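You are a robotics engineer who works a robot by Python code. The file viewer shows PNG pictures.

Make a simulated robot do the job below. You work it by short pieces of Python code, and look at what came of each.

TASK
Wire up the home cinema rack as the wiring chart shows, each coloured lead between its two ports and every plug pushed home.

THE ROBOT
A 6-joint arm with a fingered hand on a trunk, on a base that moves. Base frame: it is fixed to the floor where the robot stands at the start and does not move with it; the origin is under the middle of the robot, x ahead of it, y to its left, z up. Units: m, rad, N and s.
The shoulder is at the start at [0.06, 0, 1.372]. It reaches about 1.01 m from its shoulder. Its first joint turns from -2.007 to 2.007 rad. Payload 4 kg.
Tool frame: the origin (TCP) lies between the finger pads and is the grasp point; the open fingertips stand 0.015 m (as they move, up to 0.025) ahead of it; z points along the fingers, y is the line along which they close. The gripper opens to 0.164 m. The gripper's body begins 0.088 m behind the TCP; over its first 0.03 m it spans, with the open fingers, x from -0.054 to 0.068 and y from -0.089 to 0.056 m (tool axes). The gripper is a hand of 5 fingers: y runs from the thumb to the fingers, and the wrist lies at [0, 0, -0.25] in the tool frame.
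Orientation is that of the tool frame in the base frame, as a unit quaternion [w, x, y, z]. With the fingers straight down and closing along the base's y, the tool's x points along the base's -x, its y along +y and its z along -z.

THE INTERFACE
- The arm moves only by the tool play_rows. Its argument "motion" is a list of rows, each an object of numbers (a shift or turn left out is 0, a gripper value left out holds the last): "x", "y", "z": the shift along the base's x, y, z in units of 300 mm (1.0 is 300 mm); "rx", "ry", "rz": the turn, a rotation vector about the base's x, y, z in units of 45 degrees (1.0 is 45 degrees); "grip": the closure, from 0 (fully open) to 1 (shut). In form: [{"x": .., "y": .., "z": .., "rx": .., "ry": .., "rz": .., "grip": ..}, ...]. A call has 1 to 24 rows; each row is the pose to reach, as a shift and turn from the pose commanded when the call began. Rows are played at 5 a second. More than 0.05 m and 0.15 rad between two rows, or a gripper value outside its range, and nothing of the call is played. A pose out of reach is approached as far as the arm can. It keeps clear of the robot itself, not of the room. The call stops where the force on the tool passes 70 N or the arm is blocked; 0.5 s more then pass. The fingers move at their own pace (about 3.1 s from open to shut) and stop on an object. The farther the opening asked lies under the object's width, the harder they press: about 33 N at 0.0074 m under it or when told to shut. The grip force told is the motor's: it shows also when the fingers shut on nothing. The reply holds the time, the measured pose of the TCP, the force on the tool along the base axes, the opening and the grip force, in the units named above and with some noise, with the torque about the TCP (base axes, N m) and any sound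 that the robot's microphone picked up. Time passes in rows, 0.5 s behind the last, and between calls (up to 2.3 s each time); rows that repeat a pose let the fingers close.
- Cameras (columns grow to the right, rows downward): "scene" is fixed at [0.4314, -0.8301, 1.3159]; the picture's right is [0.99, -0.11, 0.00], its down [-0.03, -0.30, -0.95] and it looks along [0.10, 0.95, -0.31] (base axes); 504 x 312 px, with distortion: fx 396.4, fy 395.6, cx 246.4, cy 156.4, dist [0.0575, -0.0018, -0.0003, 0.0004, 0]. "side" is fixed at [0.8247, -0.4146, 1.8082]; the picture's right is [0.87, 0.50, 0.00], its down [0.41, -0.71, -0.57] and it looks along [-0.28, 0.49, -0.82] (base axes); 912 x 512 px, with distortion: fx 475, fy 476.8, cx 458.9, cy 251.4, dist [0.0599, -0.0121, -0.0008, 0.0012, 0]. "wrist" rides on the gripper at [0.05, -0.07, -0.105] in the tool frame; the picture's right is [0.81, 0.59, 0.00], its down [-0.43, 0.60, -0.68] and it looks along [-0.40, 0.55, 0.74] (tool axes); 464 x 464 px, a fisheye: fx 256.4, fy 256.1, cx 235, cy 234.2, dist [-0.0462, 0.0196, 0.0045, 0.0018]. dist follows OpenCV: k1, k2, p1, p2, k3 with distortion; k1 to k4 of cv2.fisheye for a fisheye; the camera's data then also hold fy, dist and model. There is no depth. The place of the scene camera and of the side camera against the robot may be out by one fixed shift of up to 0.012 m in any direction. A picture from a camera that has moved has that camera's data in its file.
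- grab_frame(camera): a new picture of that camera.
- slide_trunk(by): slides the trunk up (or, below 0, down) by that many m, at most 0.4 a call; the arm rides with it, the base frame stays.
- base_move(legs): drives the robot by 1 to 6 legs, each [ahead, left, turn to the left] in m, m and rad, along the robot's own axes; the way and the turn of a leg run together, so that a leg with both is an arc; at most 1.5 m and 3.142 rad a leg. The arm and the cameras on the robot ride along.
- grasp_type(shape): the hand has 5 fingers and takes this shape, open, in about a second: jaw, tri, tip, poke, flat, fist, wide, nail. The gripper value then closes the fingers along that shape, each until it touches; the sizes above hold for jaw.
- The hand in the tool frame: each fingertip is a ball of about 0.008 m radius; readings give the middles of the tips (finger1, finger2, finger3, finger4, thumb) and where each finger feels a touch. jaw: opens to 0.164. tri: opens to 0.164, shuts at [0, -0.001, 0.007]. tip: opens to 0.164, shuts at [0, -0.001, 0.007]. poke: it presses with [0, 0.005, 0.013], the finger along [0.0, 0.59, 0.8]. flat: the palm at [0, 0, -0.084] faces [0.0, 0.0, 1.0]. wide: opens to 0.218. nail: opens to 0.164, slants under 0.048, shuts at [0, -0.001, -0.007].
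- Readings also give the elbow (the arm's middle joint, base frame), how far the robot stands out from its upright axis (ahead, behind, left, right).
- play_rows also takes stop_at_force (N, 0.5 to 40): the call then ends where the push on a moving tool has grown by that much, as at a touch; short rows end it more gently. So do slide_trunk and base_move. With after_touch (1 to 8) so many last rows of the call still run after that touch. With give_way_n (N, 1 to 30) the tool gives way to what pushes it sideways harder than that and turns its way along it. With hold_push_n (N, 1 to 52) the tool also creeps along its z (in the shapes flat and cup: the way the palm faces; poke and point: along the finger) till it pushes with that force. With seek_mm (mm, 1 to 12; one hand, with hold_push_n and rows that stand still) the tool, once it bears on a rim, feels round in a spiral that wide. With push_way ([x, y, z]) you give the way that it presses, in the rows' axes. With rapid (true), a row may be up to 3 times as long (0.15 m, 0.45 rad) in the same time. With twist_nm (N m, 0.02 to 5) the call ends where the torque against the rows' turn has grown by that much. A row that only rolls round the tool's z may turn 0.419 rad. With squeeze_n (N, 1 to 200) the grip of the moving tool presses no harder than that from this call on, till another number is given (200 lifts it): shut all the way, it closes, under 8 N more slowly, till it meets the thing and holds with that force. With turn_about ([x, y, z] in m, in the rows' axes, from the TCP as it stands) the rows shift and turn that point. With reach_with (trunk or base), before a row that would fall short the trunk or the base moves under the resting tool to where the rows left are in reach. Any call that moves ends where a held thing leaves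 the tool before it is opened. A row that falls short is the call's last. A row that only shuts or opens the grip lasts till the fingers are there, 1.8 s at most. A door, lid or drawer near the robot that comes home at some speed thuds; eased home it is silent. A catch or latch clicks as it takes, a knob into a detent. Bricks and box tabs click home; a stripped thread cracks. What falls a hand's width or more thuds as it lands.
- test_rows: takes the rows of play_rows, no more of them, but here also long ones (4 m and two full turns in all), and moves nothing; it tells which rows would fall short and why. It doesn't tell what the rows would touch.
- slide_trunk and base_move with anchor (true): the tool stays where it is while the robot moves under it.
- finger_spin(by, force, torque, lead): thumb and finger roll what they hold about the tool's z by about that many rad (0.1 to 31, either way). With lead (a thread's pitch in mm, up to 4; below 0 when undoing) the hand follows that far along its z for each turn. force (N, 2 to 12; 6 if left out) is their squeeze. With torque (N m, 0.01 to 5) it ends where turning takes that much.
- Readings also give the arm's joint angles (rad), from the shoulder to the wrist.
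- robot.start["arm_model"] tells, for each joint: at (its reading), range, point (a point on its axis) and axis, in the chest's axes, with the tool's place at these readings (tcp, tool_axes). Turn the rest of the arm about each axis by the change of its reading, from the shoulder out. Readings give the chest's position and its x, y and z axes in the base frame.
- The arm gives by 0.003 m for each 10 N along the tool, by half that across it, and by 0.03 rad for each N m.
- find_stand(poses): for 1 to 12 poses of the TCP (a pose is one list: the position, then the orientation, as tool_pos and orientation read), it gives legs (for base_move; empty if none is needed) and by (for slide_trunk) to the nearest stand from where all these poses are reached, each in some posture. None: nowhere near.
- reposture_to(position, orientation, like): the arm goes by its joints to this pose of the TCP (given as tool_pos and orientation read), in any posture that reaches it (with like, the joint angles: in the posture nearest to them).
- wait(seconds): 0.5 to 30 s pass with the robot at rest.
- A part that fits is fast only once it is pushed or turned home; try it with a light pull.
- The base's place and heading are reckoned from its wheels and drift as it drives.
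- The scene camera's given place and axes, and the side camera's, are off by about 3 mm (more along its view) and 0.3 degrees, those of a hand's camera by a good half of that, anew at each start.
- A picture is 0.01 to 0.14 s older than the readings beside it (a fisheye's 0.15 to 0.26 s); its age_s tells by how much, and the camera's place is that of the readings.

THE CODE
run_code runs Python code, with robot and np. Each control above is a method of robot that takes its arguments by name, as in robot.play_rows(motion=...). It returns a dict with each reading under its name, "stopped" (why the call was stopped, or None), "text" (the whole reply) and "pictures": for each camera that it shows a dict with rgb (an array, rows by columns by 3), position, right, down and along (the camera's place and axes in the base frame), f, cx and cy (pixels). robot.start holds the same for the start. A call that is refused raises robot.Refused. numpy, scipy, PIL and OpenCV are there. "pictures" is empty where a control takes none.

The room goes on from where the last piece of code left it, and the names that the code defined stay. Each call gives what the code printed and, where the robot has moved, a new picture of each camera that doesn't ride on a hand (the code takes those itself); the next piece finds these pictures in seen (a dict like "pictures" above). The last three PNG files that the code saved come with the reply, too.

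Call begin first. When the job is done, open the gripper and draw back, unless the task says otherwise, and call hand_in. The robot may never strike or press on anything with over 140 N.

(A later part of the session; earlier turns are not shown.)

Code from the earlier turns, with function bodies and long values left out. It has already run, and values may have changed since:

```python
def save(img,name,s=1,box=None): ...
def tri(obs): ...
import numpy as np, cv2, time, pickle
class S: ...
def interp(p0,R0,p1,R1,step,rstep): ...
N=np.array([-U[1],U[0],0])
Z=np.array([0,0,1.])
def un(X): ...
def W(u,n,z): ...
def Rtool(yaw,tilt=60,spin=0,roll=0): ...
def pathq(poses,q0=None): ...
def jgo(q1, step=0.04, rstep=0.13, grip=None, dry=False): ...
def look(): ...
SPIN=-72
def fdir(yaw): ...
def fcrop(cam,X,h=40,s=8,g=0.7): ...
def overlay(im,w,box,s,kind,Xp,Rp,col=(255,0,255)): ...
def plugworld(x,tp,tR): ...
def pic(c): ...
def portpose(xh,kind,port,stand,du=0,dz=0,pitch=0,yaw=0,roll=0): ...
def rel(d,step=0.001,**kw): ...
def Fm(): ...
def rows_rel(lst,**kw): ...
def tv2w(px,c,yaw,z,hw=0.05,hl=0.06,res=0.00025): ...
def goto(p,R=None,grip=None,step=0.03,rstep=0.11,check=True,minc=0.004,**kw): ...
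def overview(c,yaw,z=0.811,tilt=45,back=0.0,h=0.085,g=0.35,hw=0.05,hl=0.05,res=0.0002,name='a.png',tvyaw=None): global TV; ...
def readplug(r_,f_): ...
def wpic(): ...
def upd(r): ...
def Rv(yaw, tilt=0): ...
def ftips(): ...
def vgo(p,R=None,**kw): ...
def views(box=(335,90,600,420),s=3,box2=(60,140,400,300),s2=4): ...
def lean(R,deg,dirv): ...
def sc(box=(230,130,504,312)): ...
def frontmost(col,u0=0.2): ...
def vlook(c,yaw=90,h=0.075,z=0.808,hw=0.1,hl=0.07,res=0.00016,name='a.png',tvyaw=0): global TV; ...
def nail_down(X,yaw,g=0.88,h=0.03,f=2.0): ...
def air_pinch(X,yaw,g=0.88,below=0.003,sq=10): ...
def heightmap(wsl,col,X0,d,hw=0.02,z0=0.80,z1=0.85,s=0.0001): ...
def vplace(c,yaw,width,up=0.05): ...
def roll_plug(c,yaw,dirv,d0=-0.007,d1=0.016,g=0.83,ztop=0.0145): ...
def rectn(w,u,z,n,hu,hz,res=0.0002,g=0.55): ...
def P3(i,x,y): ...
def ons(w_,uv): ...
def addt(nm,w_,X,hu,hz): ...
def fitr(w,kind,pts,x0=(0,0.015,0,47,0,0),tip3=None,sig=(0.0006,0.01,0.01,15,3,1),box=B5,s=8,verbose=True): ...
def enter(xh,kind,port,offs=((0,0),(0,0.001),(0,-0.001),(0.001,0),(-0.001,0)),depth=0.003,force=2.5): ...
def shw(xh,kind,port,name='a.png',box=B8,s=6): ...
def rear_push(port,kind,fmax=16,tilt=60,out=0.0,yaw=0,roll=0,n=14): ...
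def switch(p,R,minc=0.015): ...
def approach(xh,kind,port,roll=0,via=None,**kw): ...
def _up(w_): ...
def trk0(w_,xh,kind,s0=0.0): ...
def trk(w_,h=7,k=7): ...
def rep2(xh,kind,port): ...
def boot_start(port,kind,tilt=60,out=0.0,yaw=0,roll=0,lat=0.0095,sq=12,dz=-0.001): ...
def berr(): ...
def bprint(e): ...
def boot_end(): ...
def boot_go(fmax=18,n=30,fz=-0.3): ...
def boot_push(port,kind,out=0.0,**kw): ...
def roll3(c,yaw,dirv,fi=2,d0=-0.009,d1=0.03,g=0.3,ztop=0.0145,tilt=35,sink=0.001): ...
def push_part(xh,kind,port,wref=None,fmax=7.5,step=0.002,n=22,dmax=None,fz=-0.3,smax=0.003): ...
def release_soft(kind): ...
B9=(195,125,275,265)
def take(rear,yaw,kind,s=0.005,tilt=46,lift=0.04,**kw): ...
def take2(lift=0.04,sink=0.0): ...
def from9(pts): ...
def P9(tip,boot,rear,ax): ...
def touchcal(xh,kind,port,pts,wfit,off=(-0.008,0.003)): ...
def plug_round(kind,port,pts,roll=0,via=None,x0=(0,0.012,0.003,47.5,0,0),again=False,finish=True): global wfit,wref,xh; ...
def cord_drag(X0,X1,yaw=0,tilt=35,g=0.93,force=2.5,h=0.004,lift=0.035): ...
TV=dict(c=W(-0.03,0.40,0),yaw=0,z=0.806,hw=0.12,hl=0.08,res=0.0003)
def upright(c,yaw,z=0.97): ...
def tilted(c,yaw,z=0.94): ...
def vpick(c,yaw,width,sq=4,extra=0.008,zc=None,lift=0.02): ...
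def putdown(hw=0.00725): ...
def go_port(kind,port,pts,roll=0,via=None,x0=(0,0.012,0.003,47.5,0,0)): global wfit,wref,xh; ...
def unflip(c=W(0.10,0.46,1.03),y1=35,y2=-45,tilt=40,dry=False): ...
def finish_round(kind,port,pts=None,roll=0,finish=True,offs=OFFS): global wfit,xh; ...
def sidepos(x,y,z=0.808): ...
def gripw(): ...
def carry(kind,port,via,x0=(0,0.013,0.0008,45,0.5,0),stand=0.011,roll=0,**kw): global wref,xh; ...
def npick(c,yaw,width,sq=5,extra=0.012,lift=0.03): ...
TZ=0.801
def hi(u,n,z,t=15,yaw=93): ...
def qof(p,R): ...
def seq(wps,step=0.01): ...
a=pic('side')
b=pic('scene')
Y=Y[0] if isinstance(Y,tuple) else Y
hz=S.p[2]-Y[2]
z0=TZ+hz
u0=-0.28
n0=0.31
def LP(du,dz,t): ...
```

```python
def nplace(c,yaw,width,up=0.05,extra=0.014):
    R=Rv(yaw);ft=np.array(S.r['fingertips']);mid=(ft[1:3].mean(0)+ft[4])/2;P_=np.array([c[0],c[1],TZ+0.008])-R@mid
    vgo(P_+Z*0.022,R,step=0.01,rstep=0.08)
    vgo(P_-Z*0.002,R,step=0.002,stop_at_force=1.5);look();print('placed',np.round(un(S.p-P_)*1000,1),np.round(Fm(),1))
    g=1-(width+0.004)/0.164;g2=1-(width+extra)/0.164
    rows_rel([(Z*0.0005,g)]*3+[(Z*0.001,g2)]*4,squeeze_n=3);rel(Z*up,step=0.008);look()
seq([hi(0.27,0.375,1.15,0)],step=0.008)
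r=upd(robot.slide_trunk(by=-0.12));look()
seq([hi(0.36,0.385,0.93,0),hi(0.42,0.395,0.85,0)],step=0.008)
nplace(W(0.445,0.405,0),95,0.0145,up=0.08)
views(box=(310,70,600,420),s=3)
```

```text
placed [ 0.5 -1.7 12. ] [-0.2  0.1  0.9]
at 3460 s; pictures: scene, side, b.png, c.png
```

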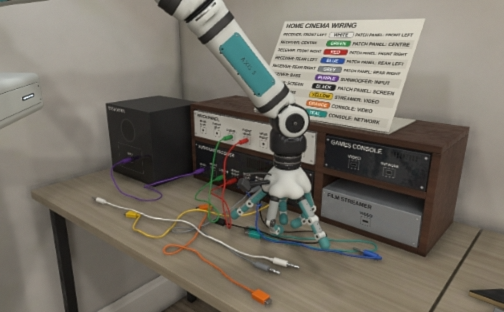

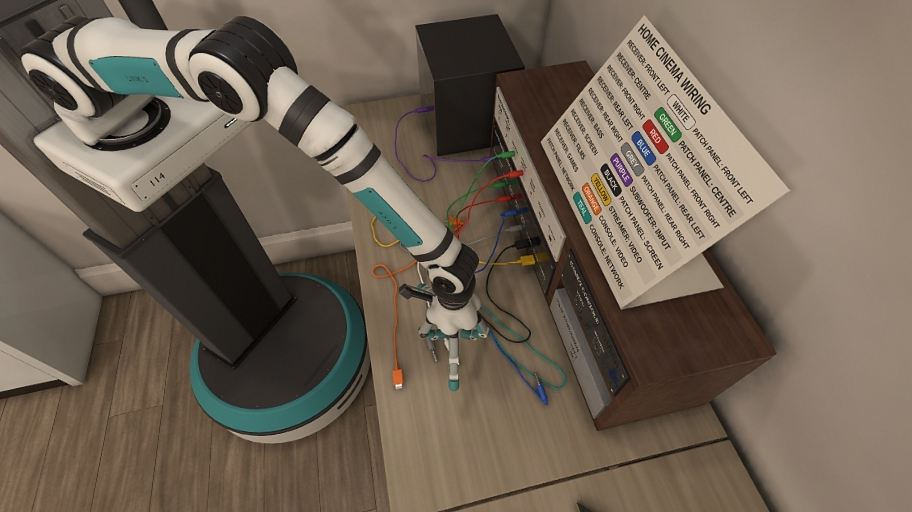

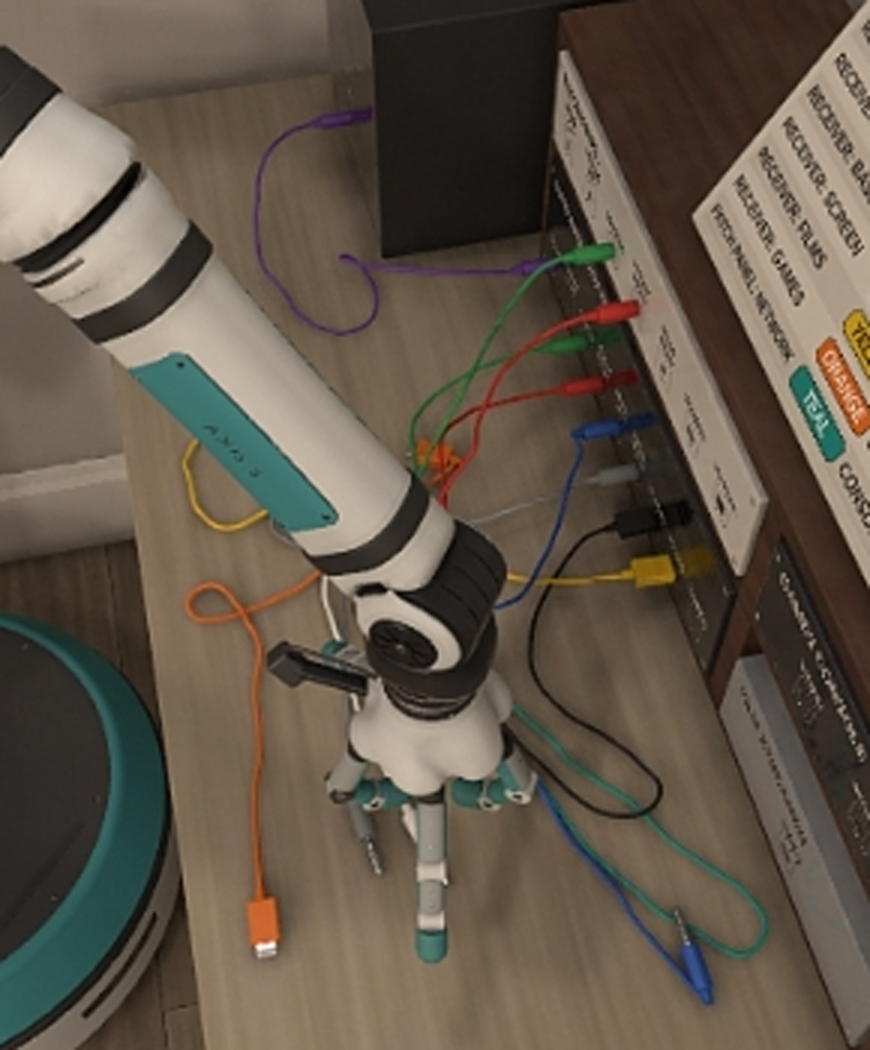

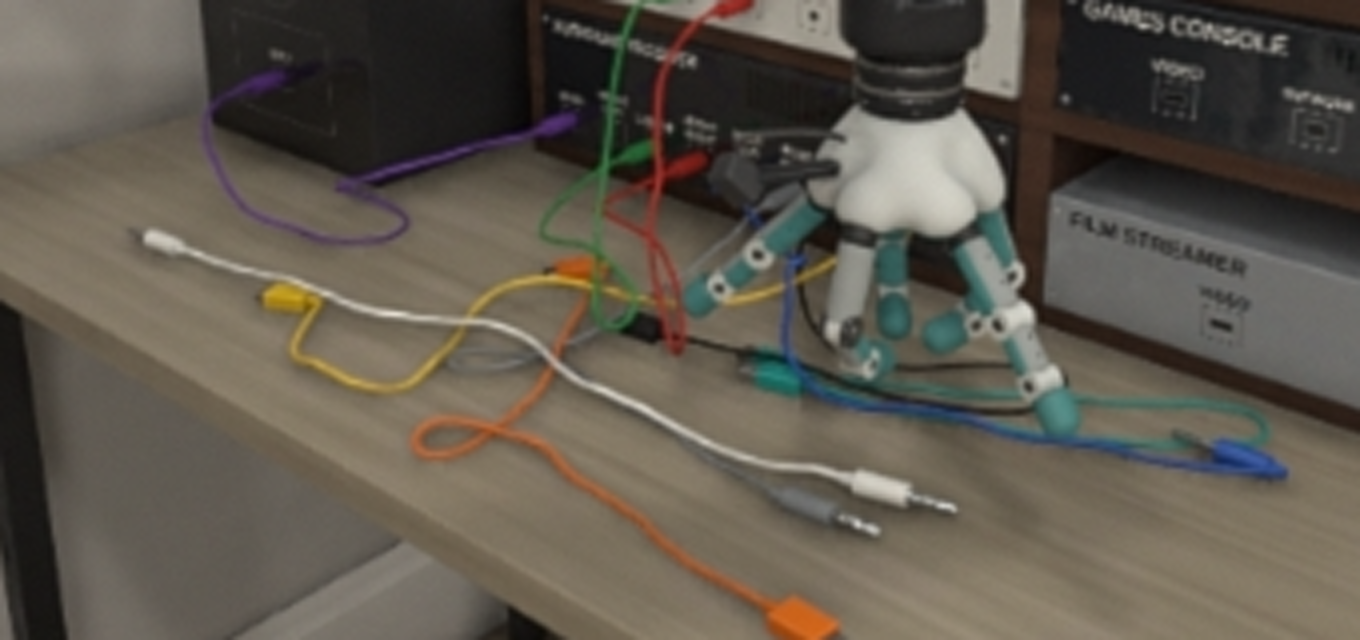

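```python
vgo(W(0.35,0.33,1.0),Rv(90));vgo(W(0.0,0.30,1.0),Rv(60),step=0.03)
tilted(W(-0.03,0.31,0),30,z=0.97);print(S.q)
goto(W(-0.13,0.31,0.92),Rtool(90,46,SPIN),minc=0.01);print(S.q)
w=overview(W(-0.165,0.31,0),95,z=0.808,hw=0.08,hl=0.08)
```

```text
[-0.791  0.805  0.     2.496 -0.426 -0.951  1.796]
[-0.806  1.004  0.     1.995 -1.66  -0.803  2.087]
at 3477 s; pictures: scene, side, a.png
```

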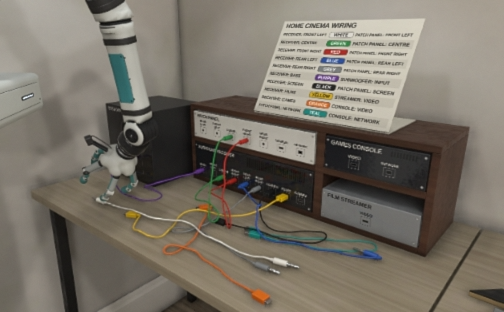

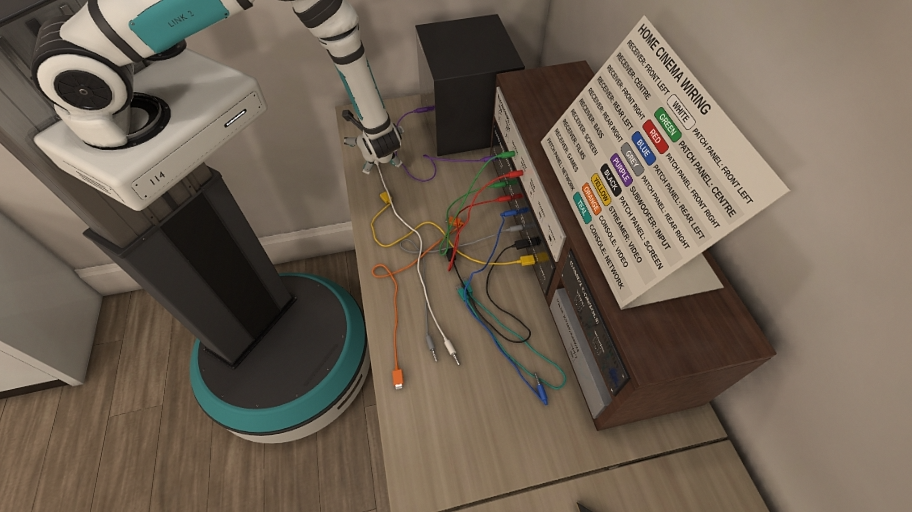

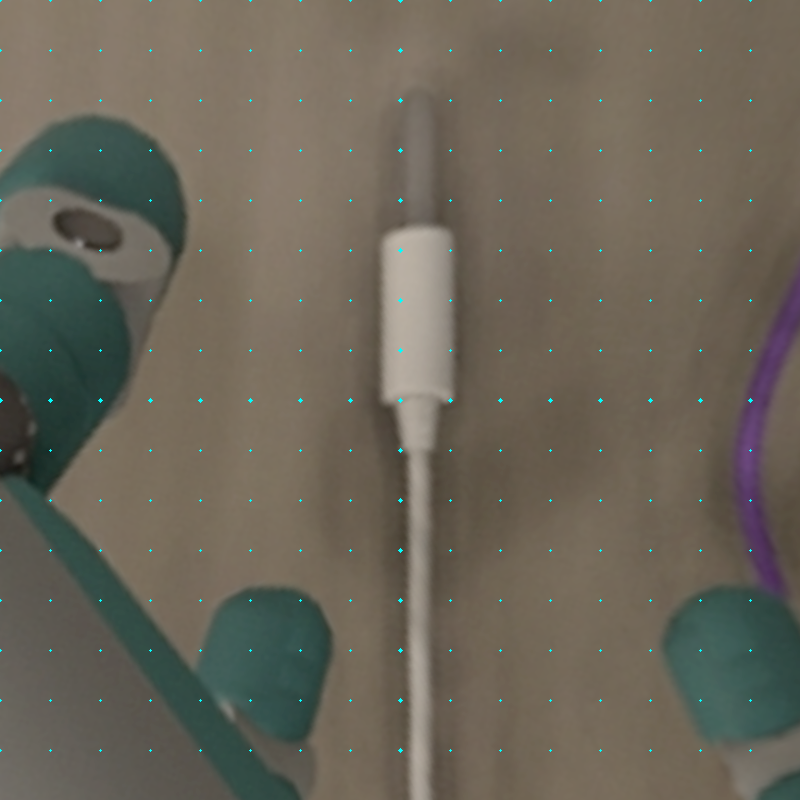

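```python
rear,yaw=readplug((418,399),(417,231))
if take(rear,yaw,'jack',s=0.0065):
    carry('jack','R_FL',[(-0.16,0.32,0.89,85),(-0.08,0.37,0.90,30),(-0.045,0.48,0.88,0)])
```

```text
rear [-0.1655  0.3136  0.808 ] yaw 95.3 len 33.6
clr 0.1021 margin 0.61
touch err [ 0.9  0.4 -1.1] True
 t 3491.5 tips [[0, -24, 7], [22, -8, 7], [14, 18, 7], [-14, 20, 8], [-21, -7, 6]] op 0.0295 gf 0.2 touch [None, None, [12, 25, 10], [-12, 24, 11], None]
[-0.7 -0.5  2.8]
 t 3494.1 tips [[0, -16, 6], [16, -4, 6], [12, 15, 8], [-12, 15, 8], [-15, -6, 7]] op 0.0164 gf 0.0 touch [None, None, [6, 16, 9], [-7, 15, 9], None]
[-0.1 -0.2  1.1]
 t 3499.2 tips [[0, -10, 9], [7, -1, 7], [12, 8, 10], [-11, 8, 10], [-6, -2, 7]] op 0.0 gf 8.5 touch [None, None, [8, 7, 10], [-6, 7, 10], None]
loc n=13 d(unz)mm [-0.5 -0.6 -0.2] sd [0.2 0.3 0.2] rot [0.19 0.23 0.02] med px 0.46
[ -1.4 -10.1  -0.4]
 t 3509.6 tips [[0, -10, 9], [7, -1, 7], [12, 8, 10], [-11, 8, 10], [-6, -2, 7]] op 0.0 gf 8.8 touch [None, None, [9, 7, 10], [-6, 6, 10], None]
at 3510 s; pictures: scene, side, a.png, b.png
```

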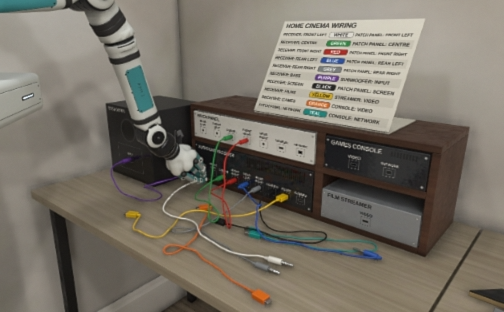

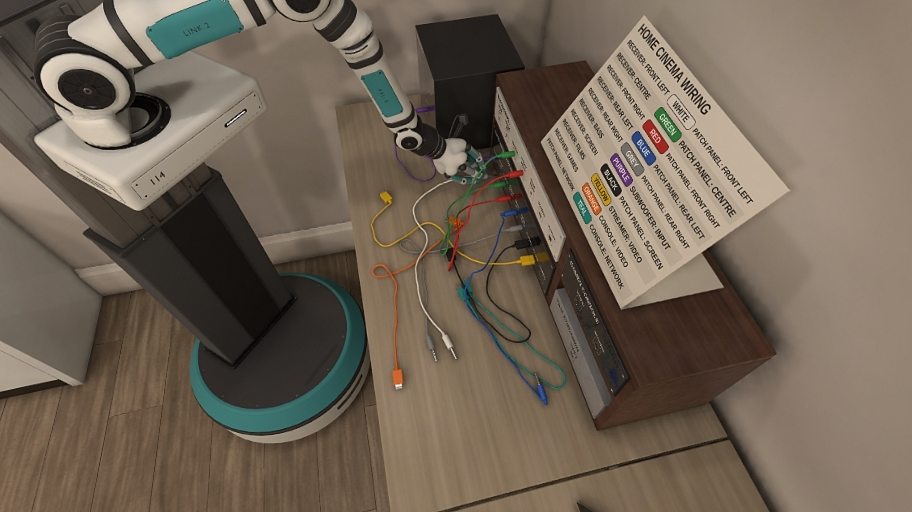

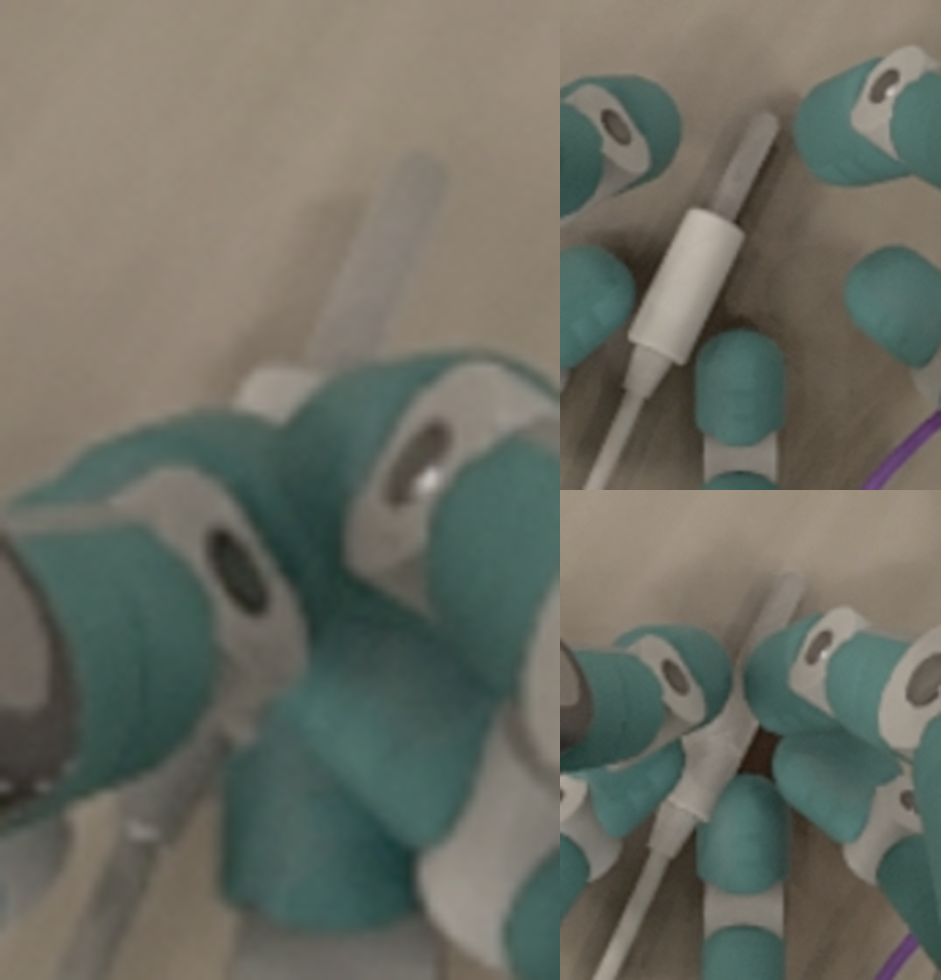

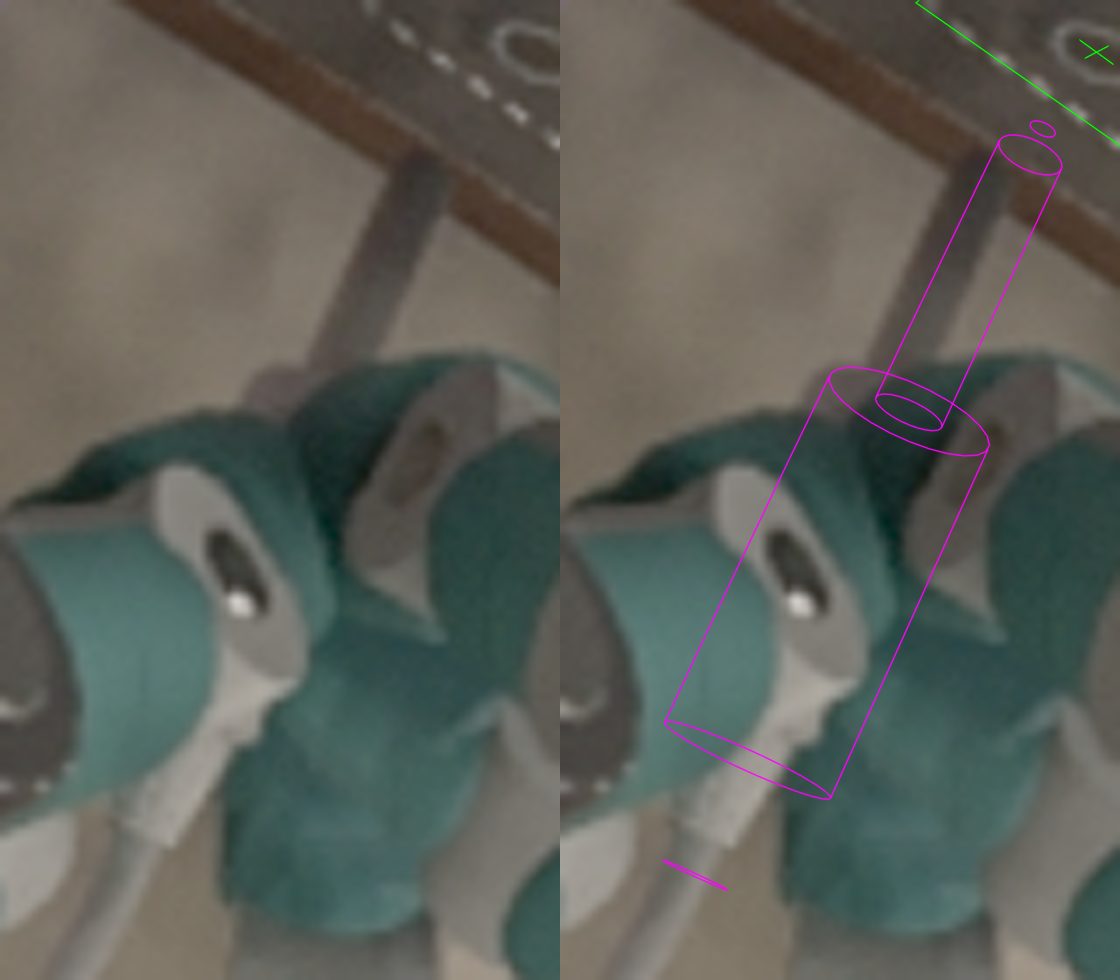

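```python
pts=from9(dict(tip=(428,152),boot=(146,833,0.6),ax=(343,358),ax2=(185,780,1.0)))
wfit=S.wl;S.pts=pts
x=fitr(wfit,'jack',pts,x0=(0.0005,0.010,0.006,50,0,0),sig=(0.0006,0.003,0.005,15,2,1))
X,R=plugworld(x,S.p,S.R);print(un(X),np.degrees(np.arcsin(R[2,1])));ims=[]
for c in ('side','scene'):
    im=fcrop(c,X+R[:,1]*0.035,25,10);ims+= [im,overlay(im,S.fc[0],S.fc[1],10,'jack',X,R)]
save(np.vstack([np.hstack(ims[:2]),np.hstack(ims[2:])]),'b.png');shw(x,'jack','R_FL',box=B9,s=6)
```

```text
fit [ 0.4 12.7  5.3] [55.1 -0.3  0. ] res [ 0.  -0.   1.   0.4 -0.1  1.8]
[-0.0217  0.5719  0.8429] -9.757547466949228
at 3510 s; pictures: b.png, a.png
```

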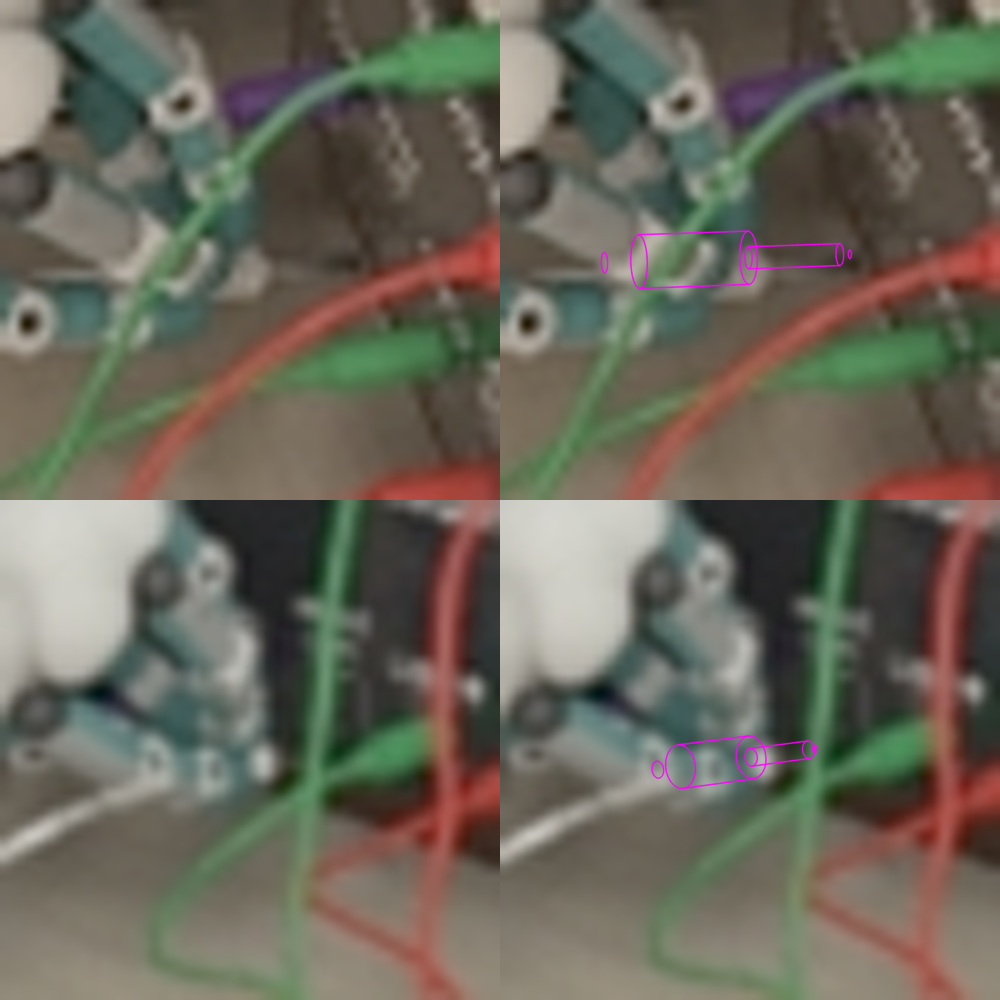

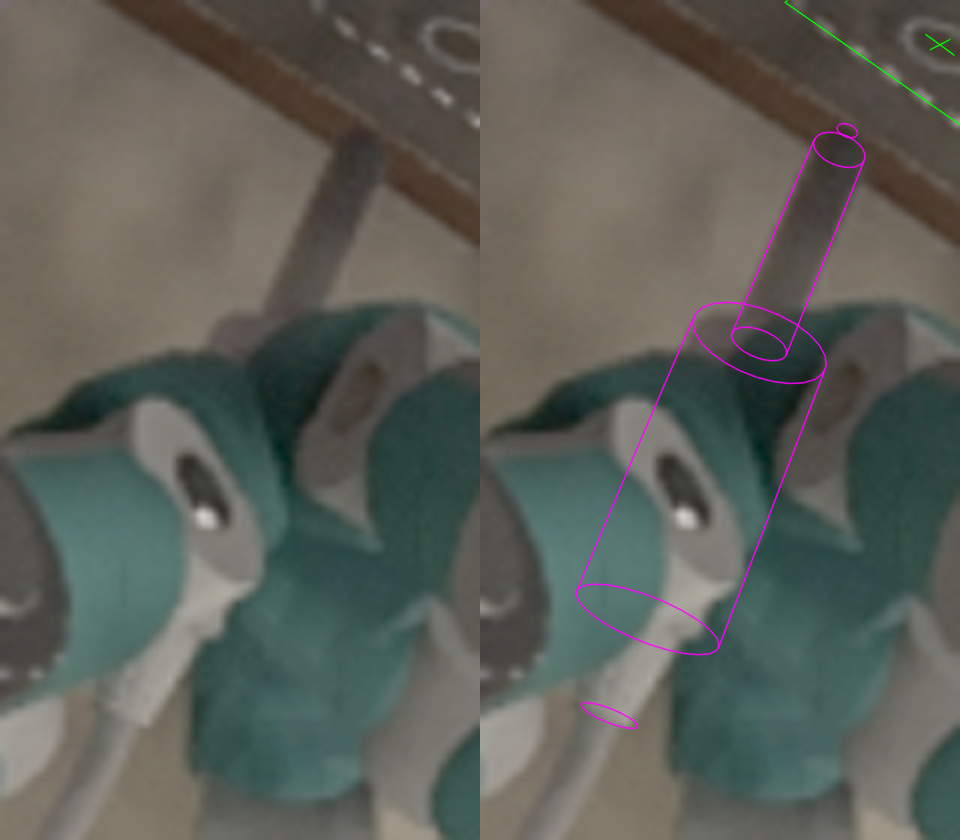

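```python
xh=x;p,R=portpose(xh,'jack','R_FL',0.011);goto(p,R,step=0.004,rstep=0.03)
d=finish_round('jack','R_FL')
```

```text
servo 1 [-8.6 -6.8  3.3]
touch [-7.8 -0.7  2.5] [-0.1 -0.7  0.2] True
fit [ 0.7 13.4  6.4] [54.7 -0.3  0. ] res [-0.1  0.3  0.9 -0.6  0.1  2.  -0.1 -0.  -0.5]
servo 2 [ 0.3 -2.8  2.3]
  try [-0.2  4.2  2.3] [-0.2  0.1 -0.1]
[-0.4  5.6  2.4] F [-0.1 -0.  -0.2] slip -0.0 (1.00) depth 5.6 0.0 9.2
[-0.2  7.6  2. ] F [ 0.2  0.  -0.3] slip -0.0 (0.99) depth 7.6 0.0 9.0
[0.4 9.3 2.6] F [-0.6 -0.6 -0.6] slip -0.1 (0.99) depth 9.2 0.0 9.3
[ 0.4 11.   2. ] F [-0.2 -2.4 -0.2] slip -0.1 (1.00) depth 10.9 0.0 9.2
[-0.7 12.2  2.4] F [-0.4 -4.2  0.4] slip -0.0 (0.99) depth 12.2 0.0 9.1
[-0.5 14.8  2.3] F [ 0.1 -2.8 -0. ] slip -0.0 (1.00) depth 14.8 0.0 9.0
[-0.9 16.   3.9] F [ 0.3 -2.8 -0.7] slip 0.1 (0.99) depth 16.1 0.0 8.7
[-0.7 18.   2.7] F [ 0.1 -4.1 -0.2] slip 0.1 (1.00) depth 18.1 0.0 9.2
[-0.4 18.5  2.8] F [-0.1 -4.7 -0.4] slip 0.1 (1.00) depth 18.6 0.0 9.1
[-0.6 19.6  1.5] F [ 0.3 -7.6  0.7] slip 0.1 (1.00) depth 19.7 0.0 8.6
release [[-0.1, -4.3, -0.1], [0.4, -3.2, 1.3], [0.2, 0.3, 1.0], [0.3, -0.1, -0.1], [0.1, 0.1, -0.2]]
[ -2.  -11.4   4.2] [ 3.  -9.   1.7]
[ -1.7 -10.9   4.6] [  2.  -11.2   1. ]
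[ -1.4 -10.1   4.7] [  2.1 -13.1   1. ]
[-1.1 -8.1  6.1] [  1.5 -11.4  -0. ]
[-1.2 -5.3  5.9] [  2.  -10.9  -0. ]
[-0.7 -3.9  6.4] [  0.9 -11.2  -1.4]
[-0.7 -1.4  6.3] [ 1.3 -9.8 -1. ]
SOUND heard snap
[-0.9  0.8  5.4] [  0.5 -11.1   0. ]
[-0.8  0.5  4.9] [  1.  -14.6  -0.1]
 t 3564.7 tips [[1, -9, 11], [8, -2, 11], [2, 8, 10], [-13, 10, 6], [-6, -1, 8]] op 0.0001 gf 12.5 touch [None, None, None, [-9, 11, 14], None]
snap True
at 3570 s; pictures: scene, side, c.png, b.png, a.png
```

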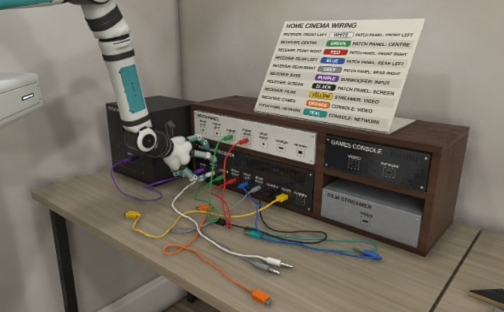

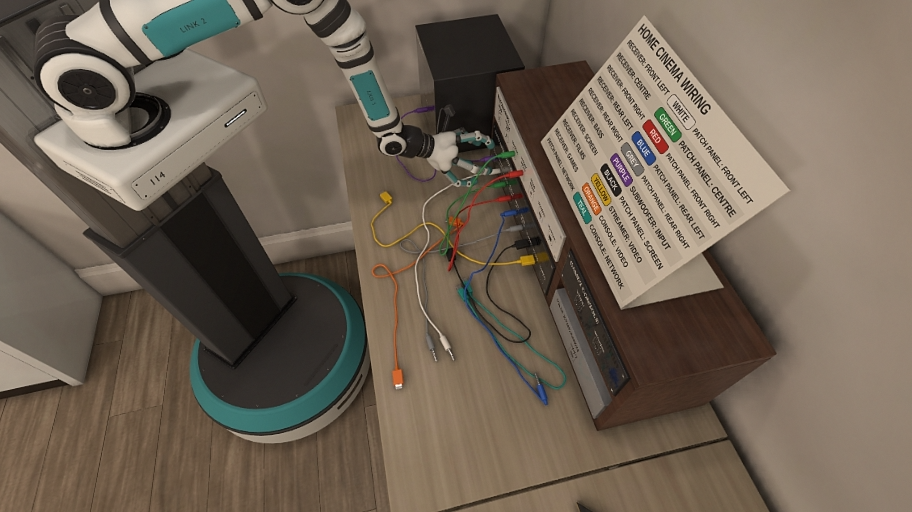

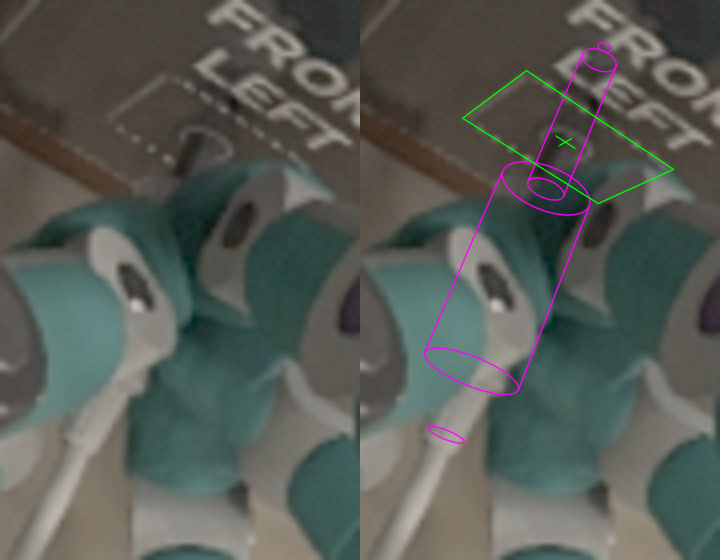

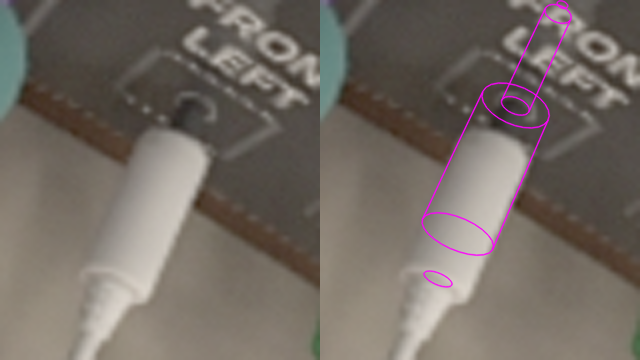

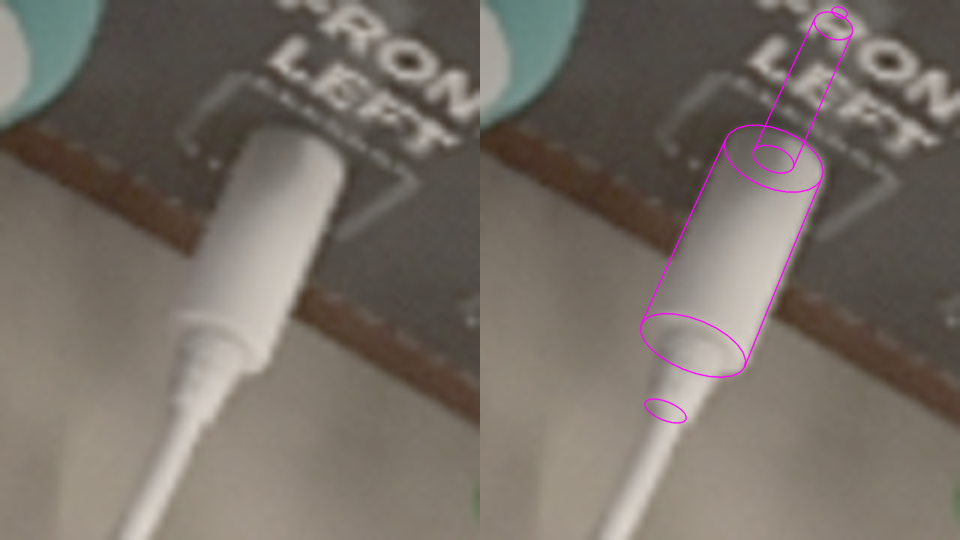

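```python
X=sidepos(445,341);print(un(X))
goto(W(-0.03,0.42,0.97),Rtool(0,50,SPIN),minc=0.005);goto(W(0.33,0.36,0.98),Rtool(-60,46,SPIN),minc=0.01)
w=overview(X,-70,z=0.808,hw=0.08,hl=0.08)
```

```text
[0.4238 0.3899 0.808 ]
at 3578 s; pictures: scene, side, a.png
```

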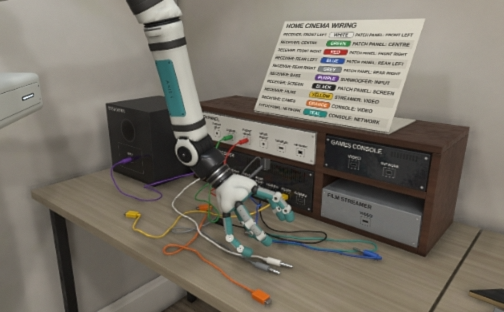

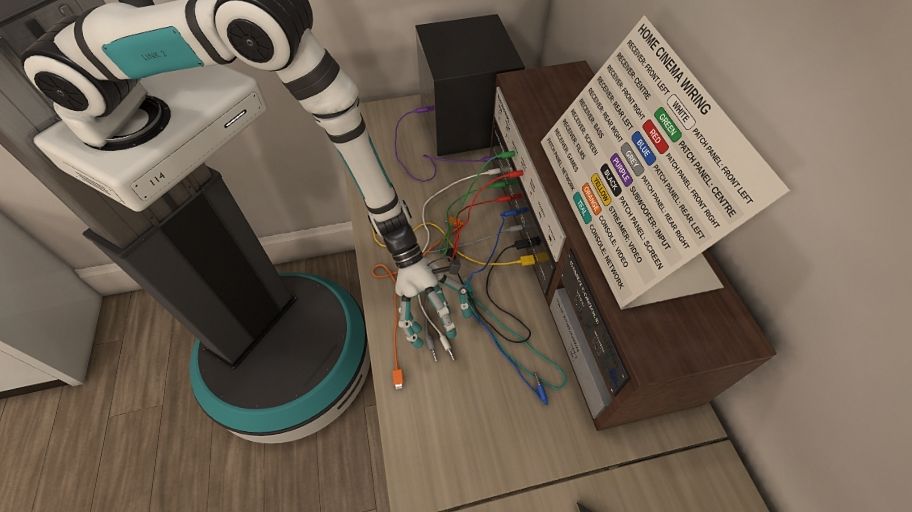

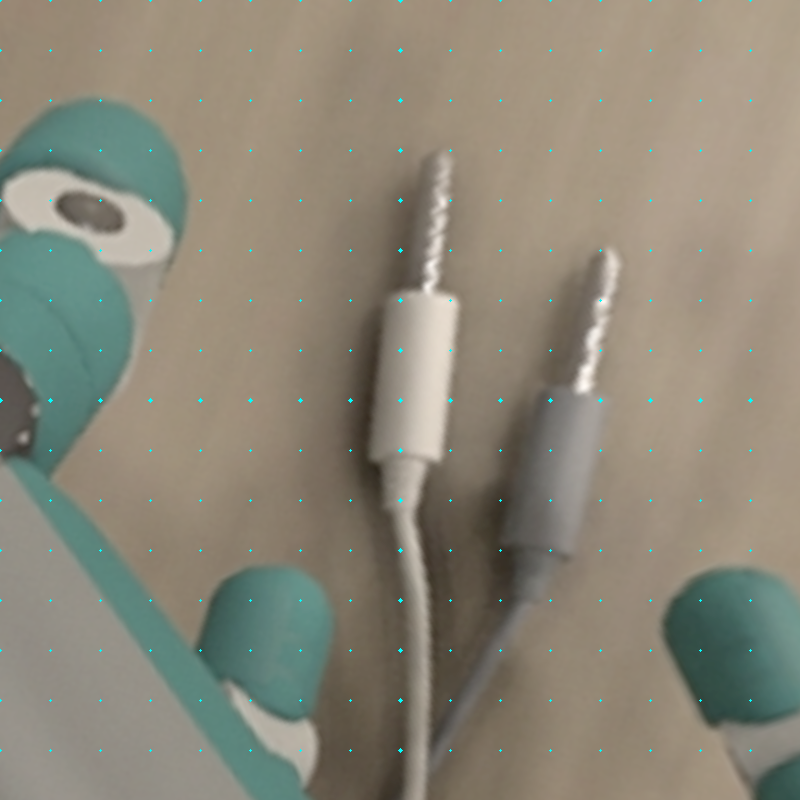

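```python
c=tv2w((552,480),**TV);rt=np.cross(fdir(-80),Z)
roll3(c,-80,rt,d0=-0.011,d1=0.022)
w=overview(X,-75,z=0.808,hw=0.08,hl=0.08)
```

```text
touch [ 0.5 -1.5 -6.7] [0.2 0.6 0.9]
[ 0.4  0.  -0.3]
at 3592 s; pictures: scene, side, a.png
```

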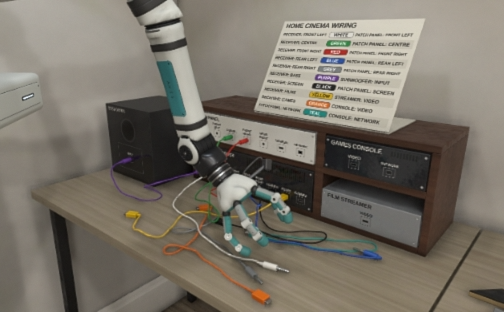

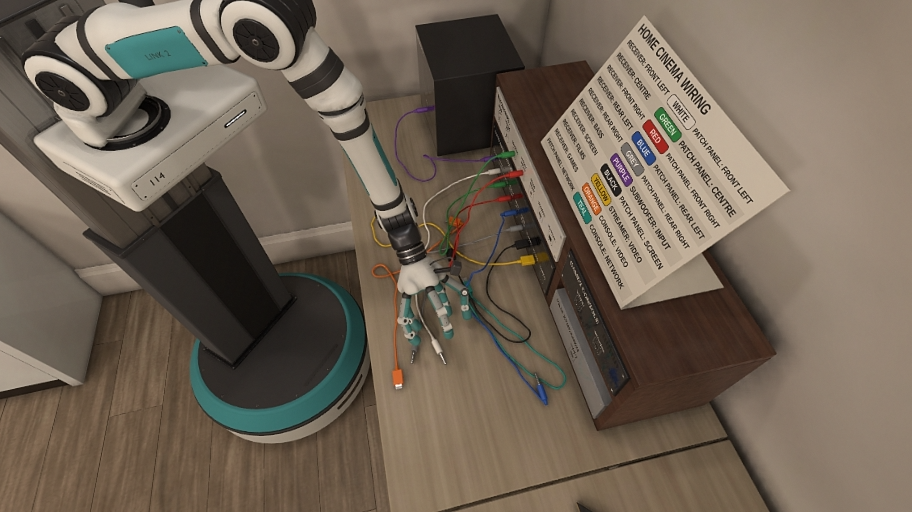

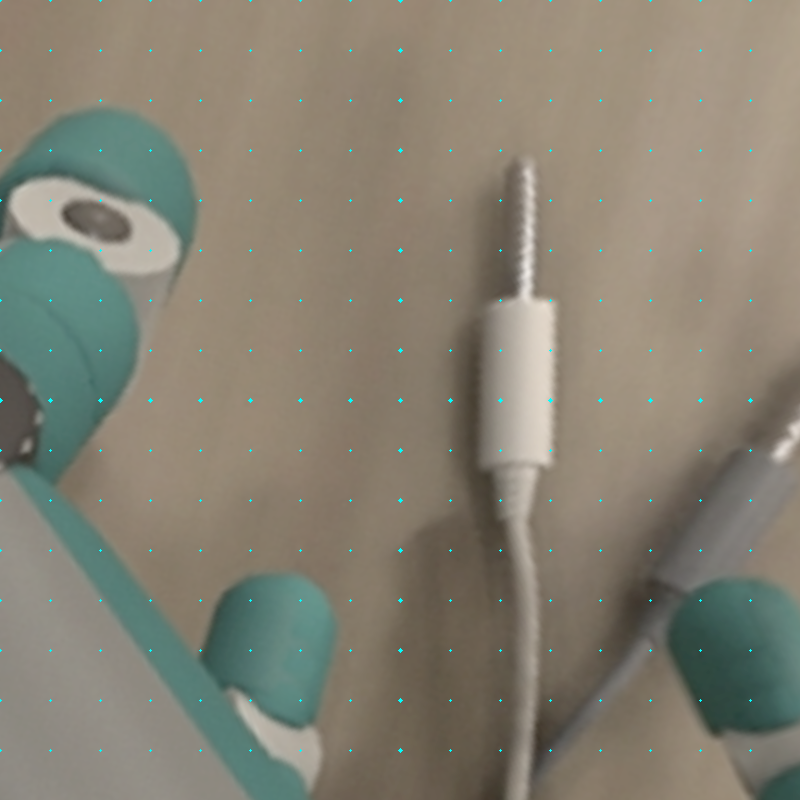

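```python
c=tv2w((517,385),**TV);lf=-np.cross(fdir(-76),Z)
roll3(c,-76,lf,d0=-0.011,d1=0.032,tilt=28,g=0.5)
w=overview(X+N*0.01,-70,z=0.808,hw=0.08,hl=0.08)
```

```text
touch [ -3.5   0.9 -12.8] [-0.   0.2 -0.3]
[ 0.5  0.8 -0.7]
at 3608 s; pictures: scene, side, a.png
```

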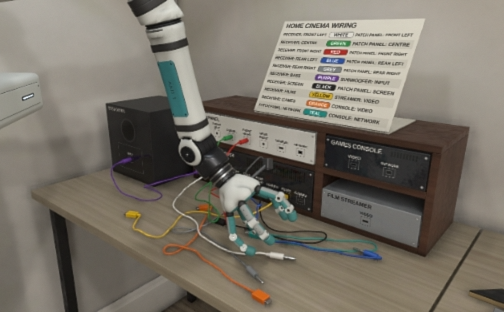

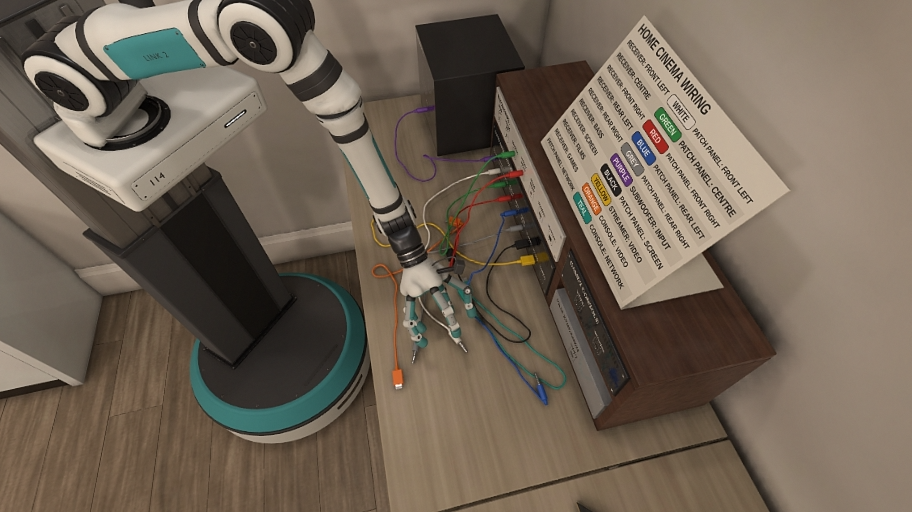

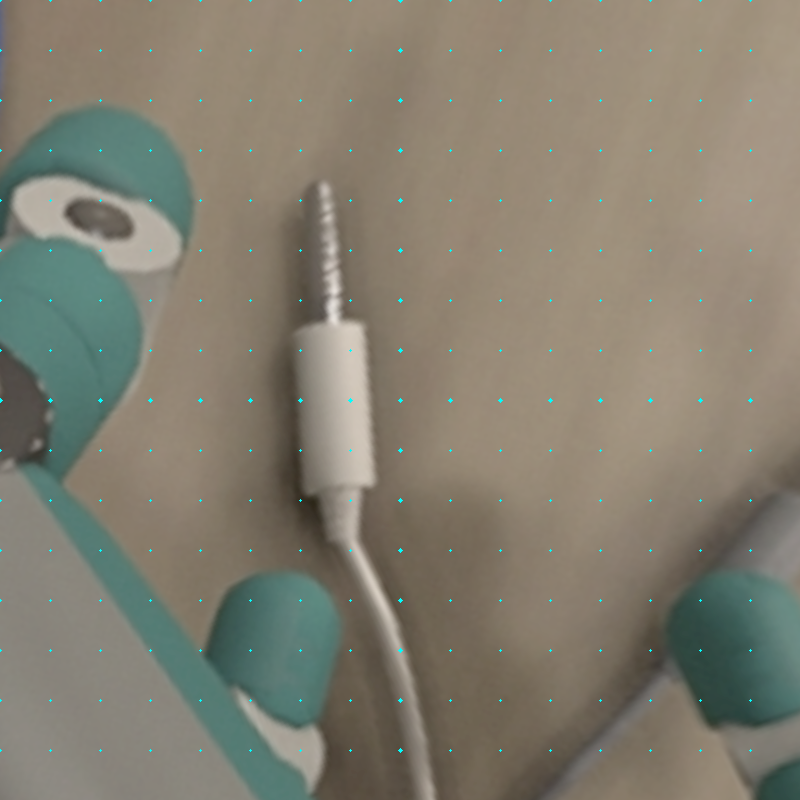

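```python
rear,yaw=readplug((339,490),(329,325))
if take(rear,yaw,'jack',s=0.0065):
    carry('jack','P_FL',[(0.39,0.39,0.92,-60),(0.2,0.35,1.03,-40),(-0.02,0.38,1.05,-5),(-0.03,0.5,1.03,0)])
```

```text
rear [0.4027 0.4052 0.808 ] yaw -66.5 len 33.1
clr 0.1684 margin 0.77
touch err [ 1.4  0.7 -0.1] False
 t 3620.7 tips [[0, -24, 6], [21, -7, 6], [13, 19, 7], [-14, 20, 8], [-21, -7, 6]] op 0.0288 gf 0.1 touch [None, None, [11, 25, 11], [-11, 24, 10], None]
[ 0.1 -0.3  0.9]
 t 3627.4 tips [[0, -13, 3], [12, -4, 3], [12, 10, 4], [-13, 11, 4], [-14, -5, 4]] op 0.0232 gf 5.8 touch [None, None, [7, 11, 5], [-7, 11, 5], None]
[-0.   0.1 -0.2]
 t 3637.1 tips [[-1, -9, 3], [10, -4, 2], [11, 7, 5], [-12, 9, 5], [-10, -3, 4]] op 0.0174 gf 9.4 touch [None, None, [8, 8, 5], [-8, 8, 5], None]
loc n=20 d(unz)mm [-0.3 -2.1  0.2] sd [0.2 0.3 0.2] rot [0.24 0.11 0.03] med px 0.32
[  0.2 -12.7  -0. ]
 t 3655.6 tips [[0, -10, 3], [9, -3, 3], [13, 9, 5], [-11, 8, 5], [-10, -3, 4]] op 0.0162 gf 9.3 touch [None, None, [9, 7, 6], [-9, 7, 7], None]
at 3656 s; pictures: scene, side, a.png, b.png
```

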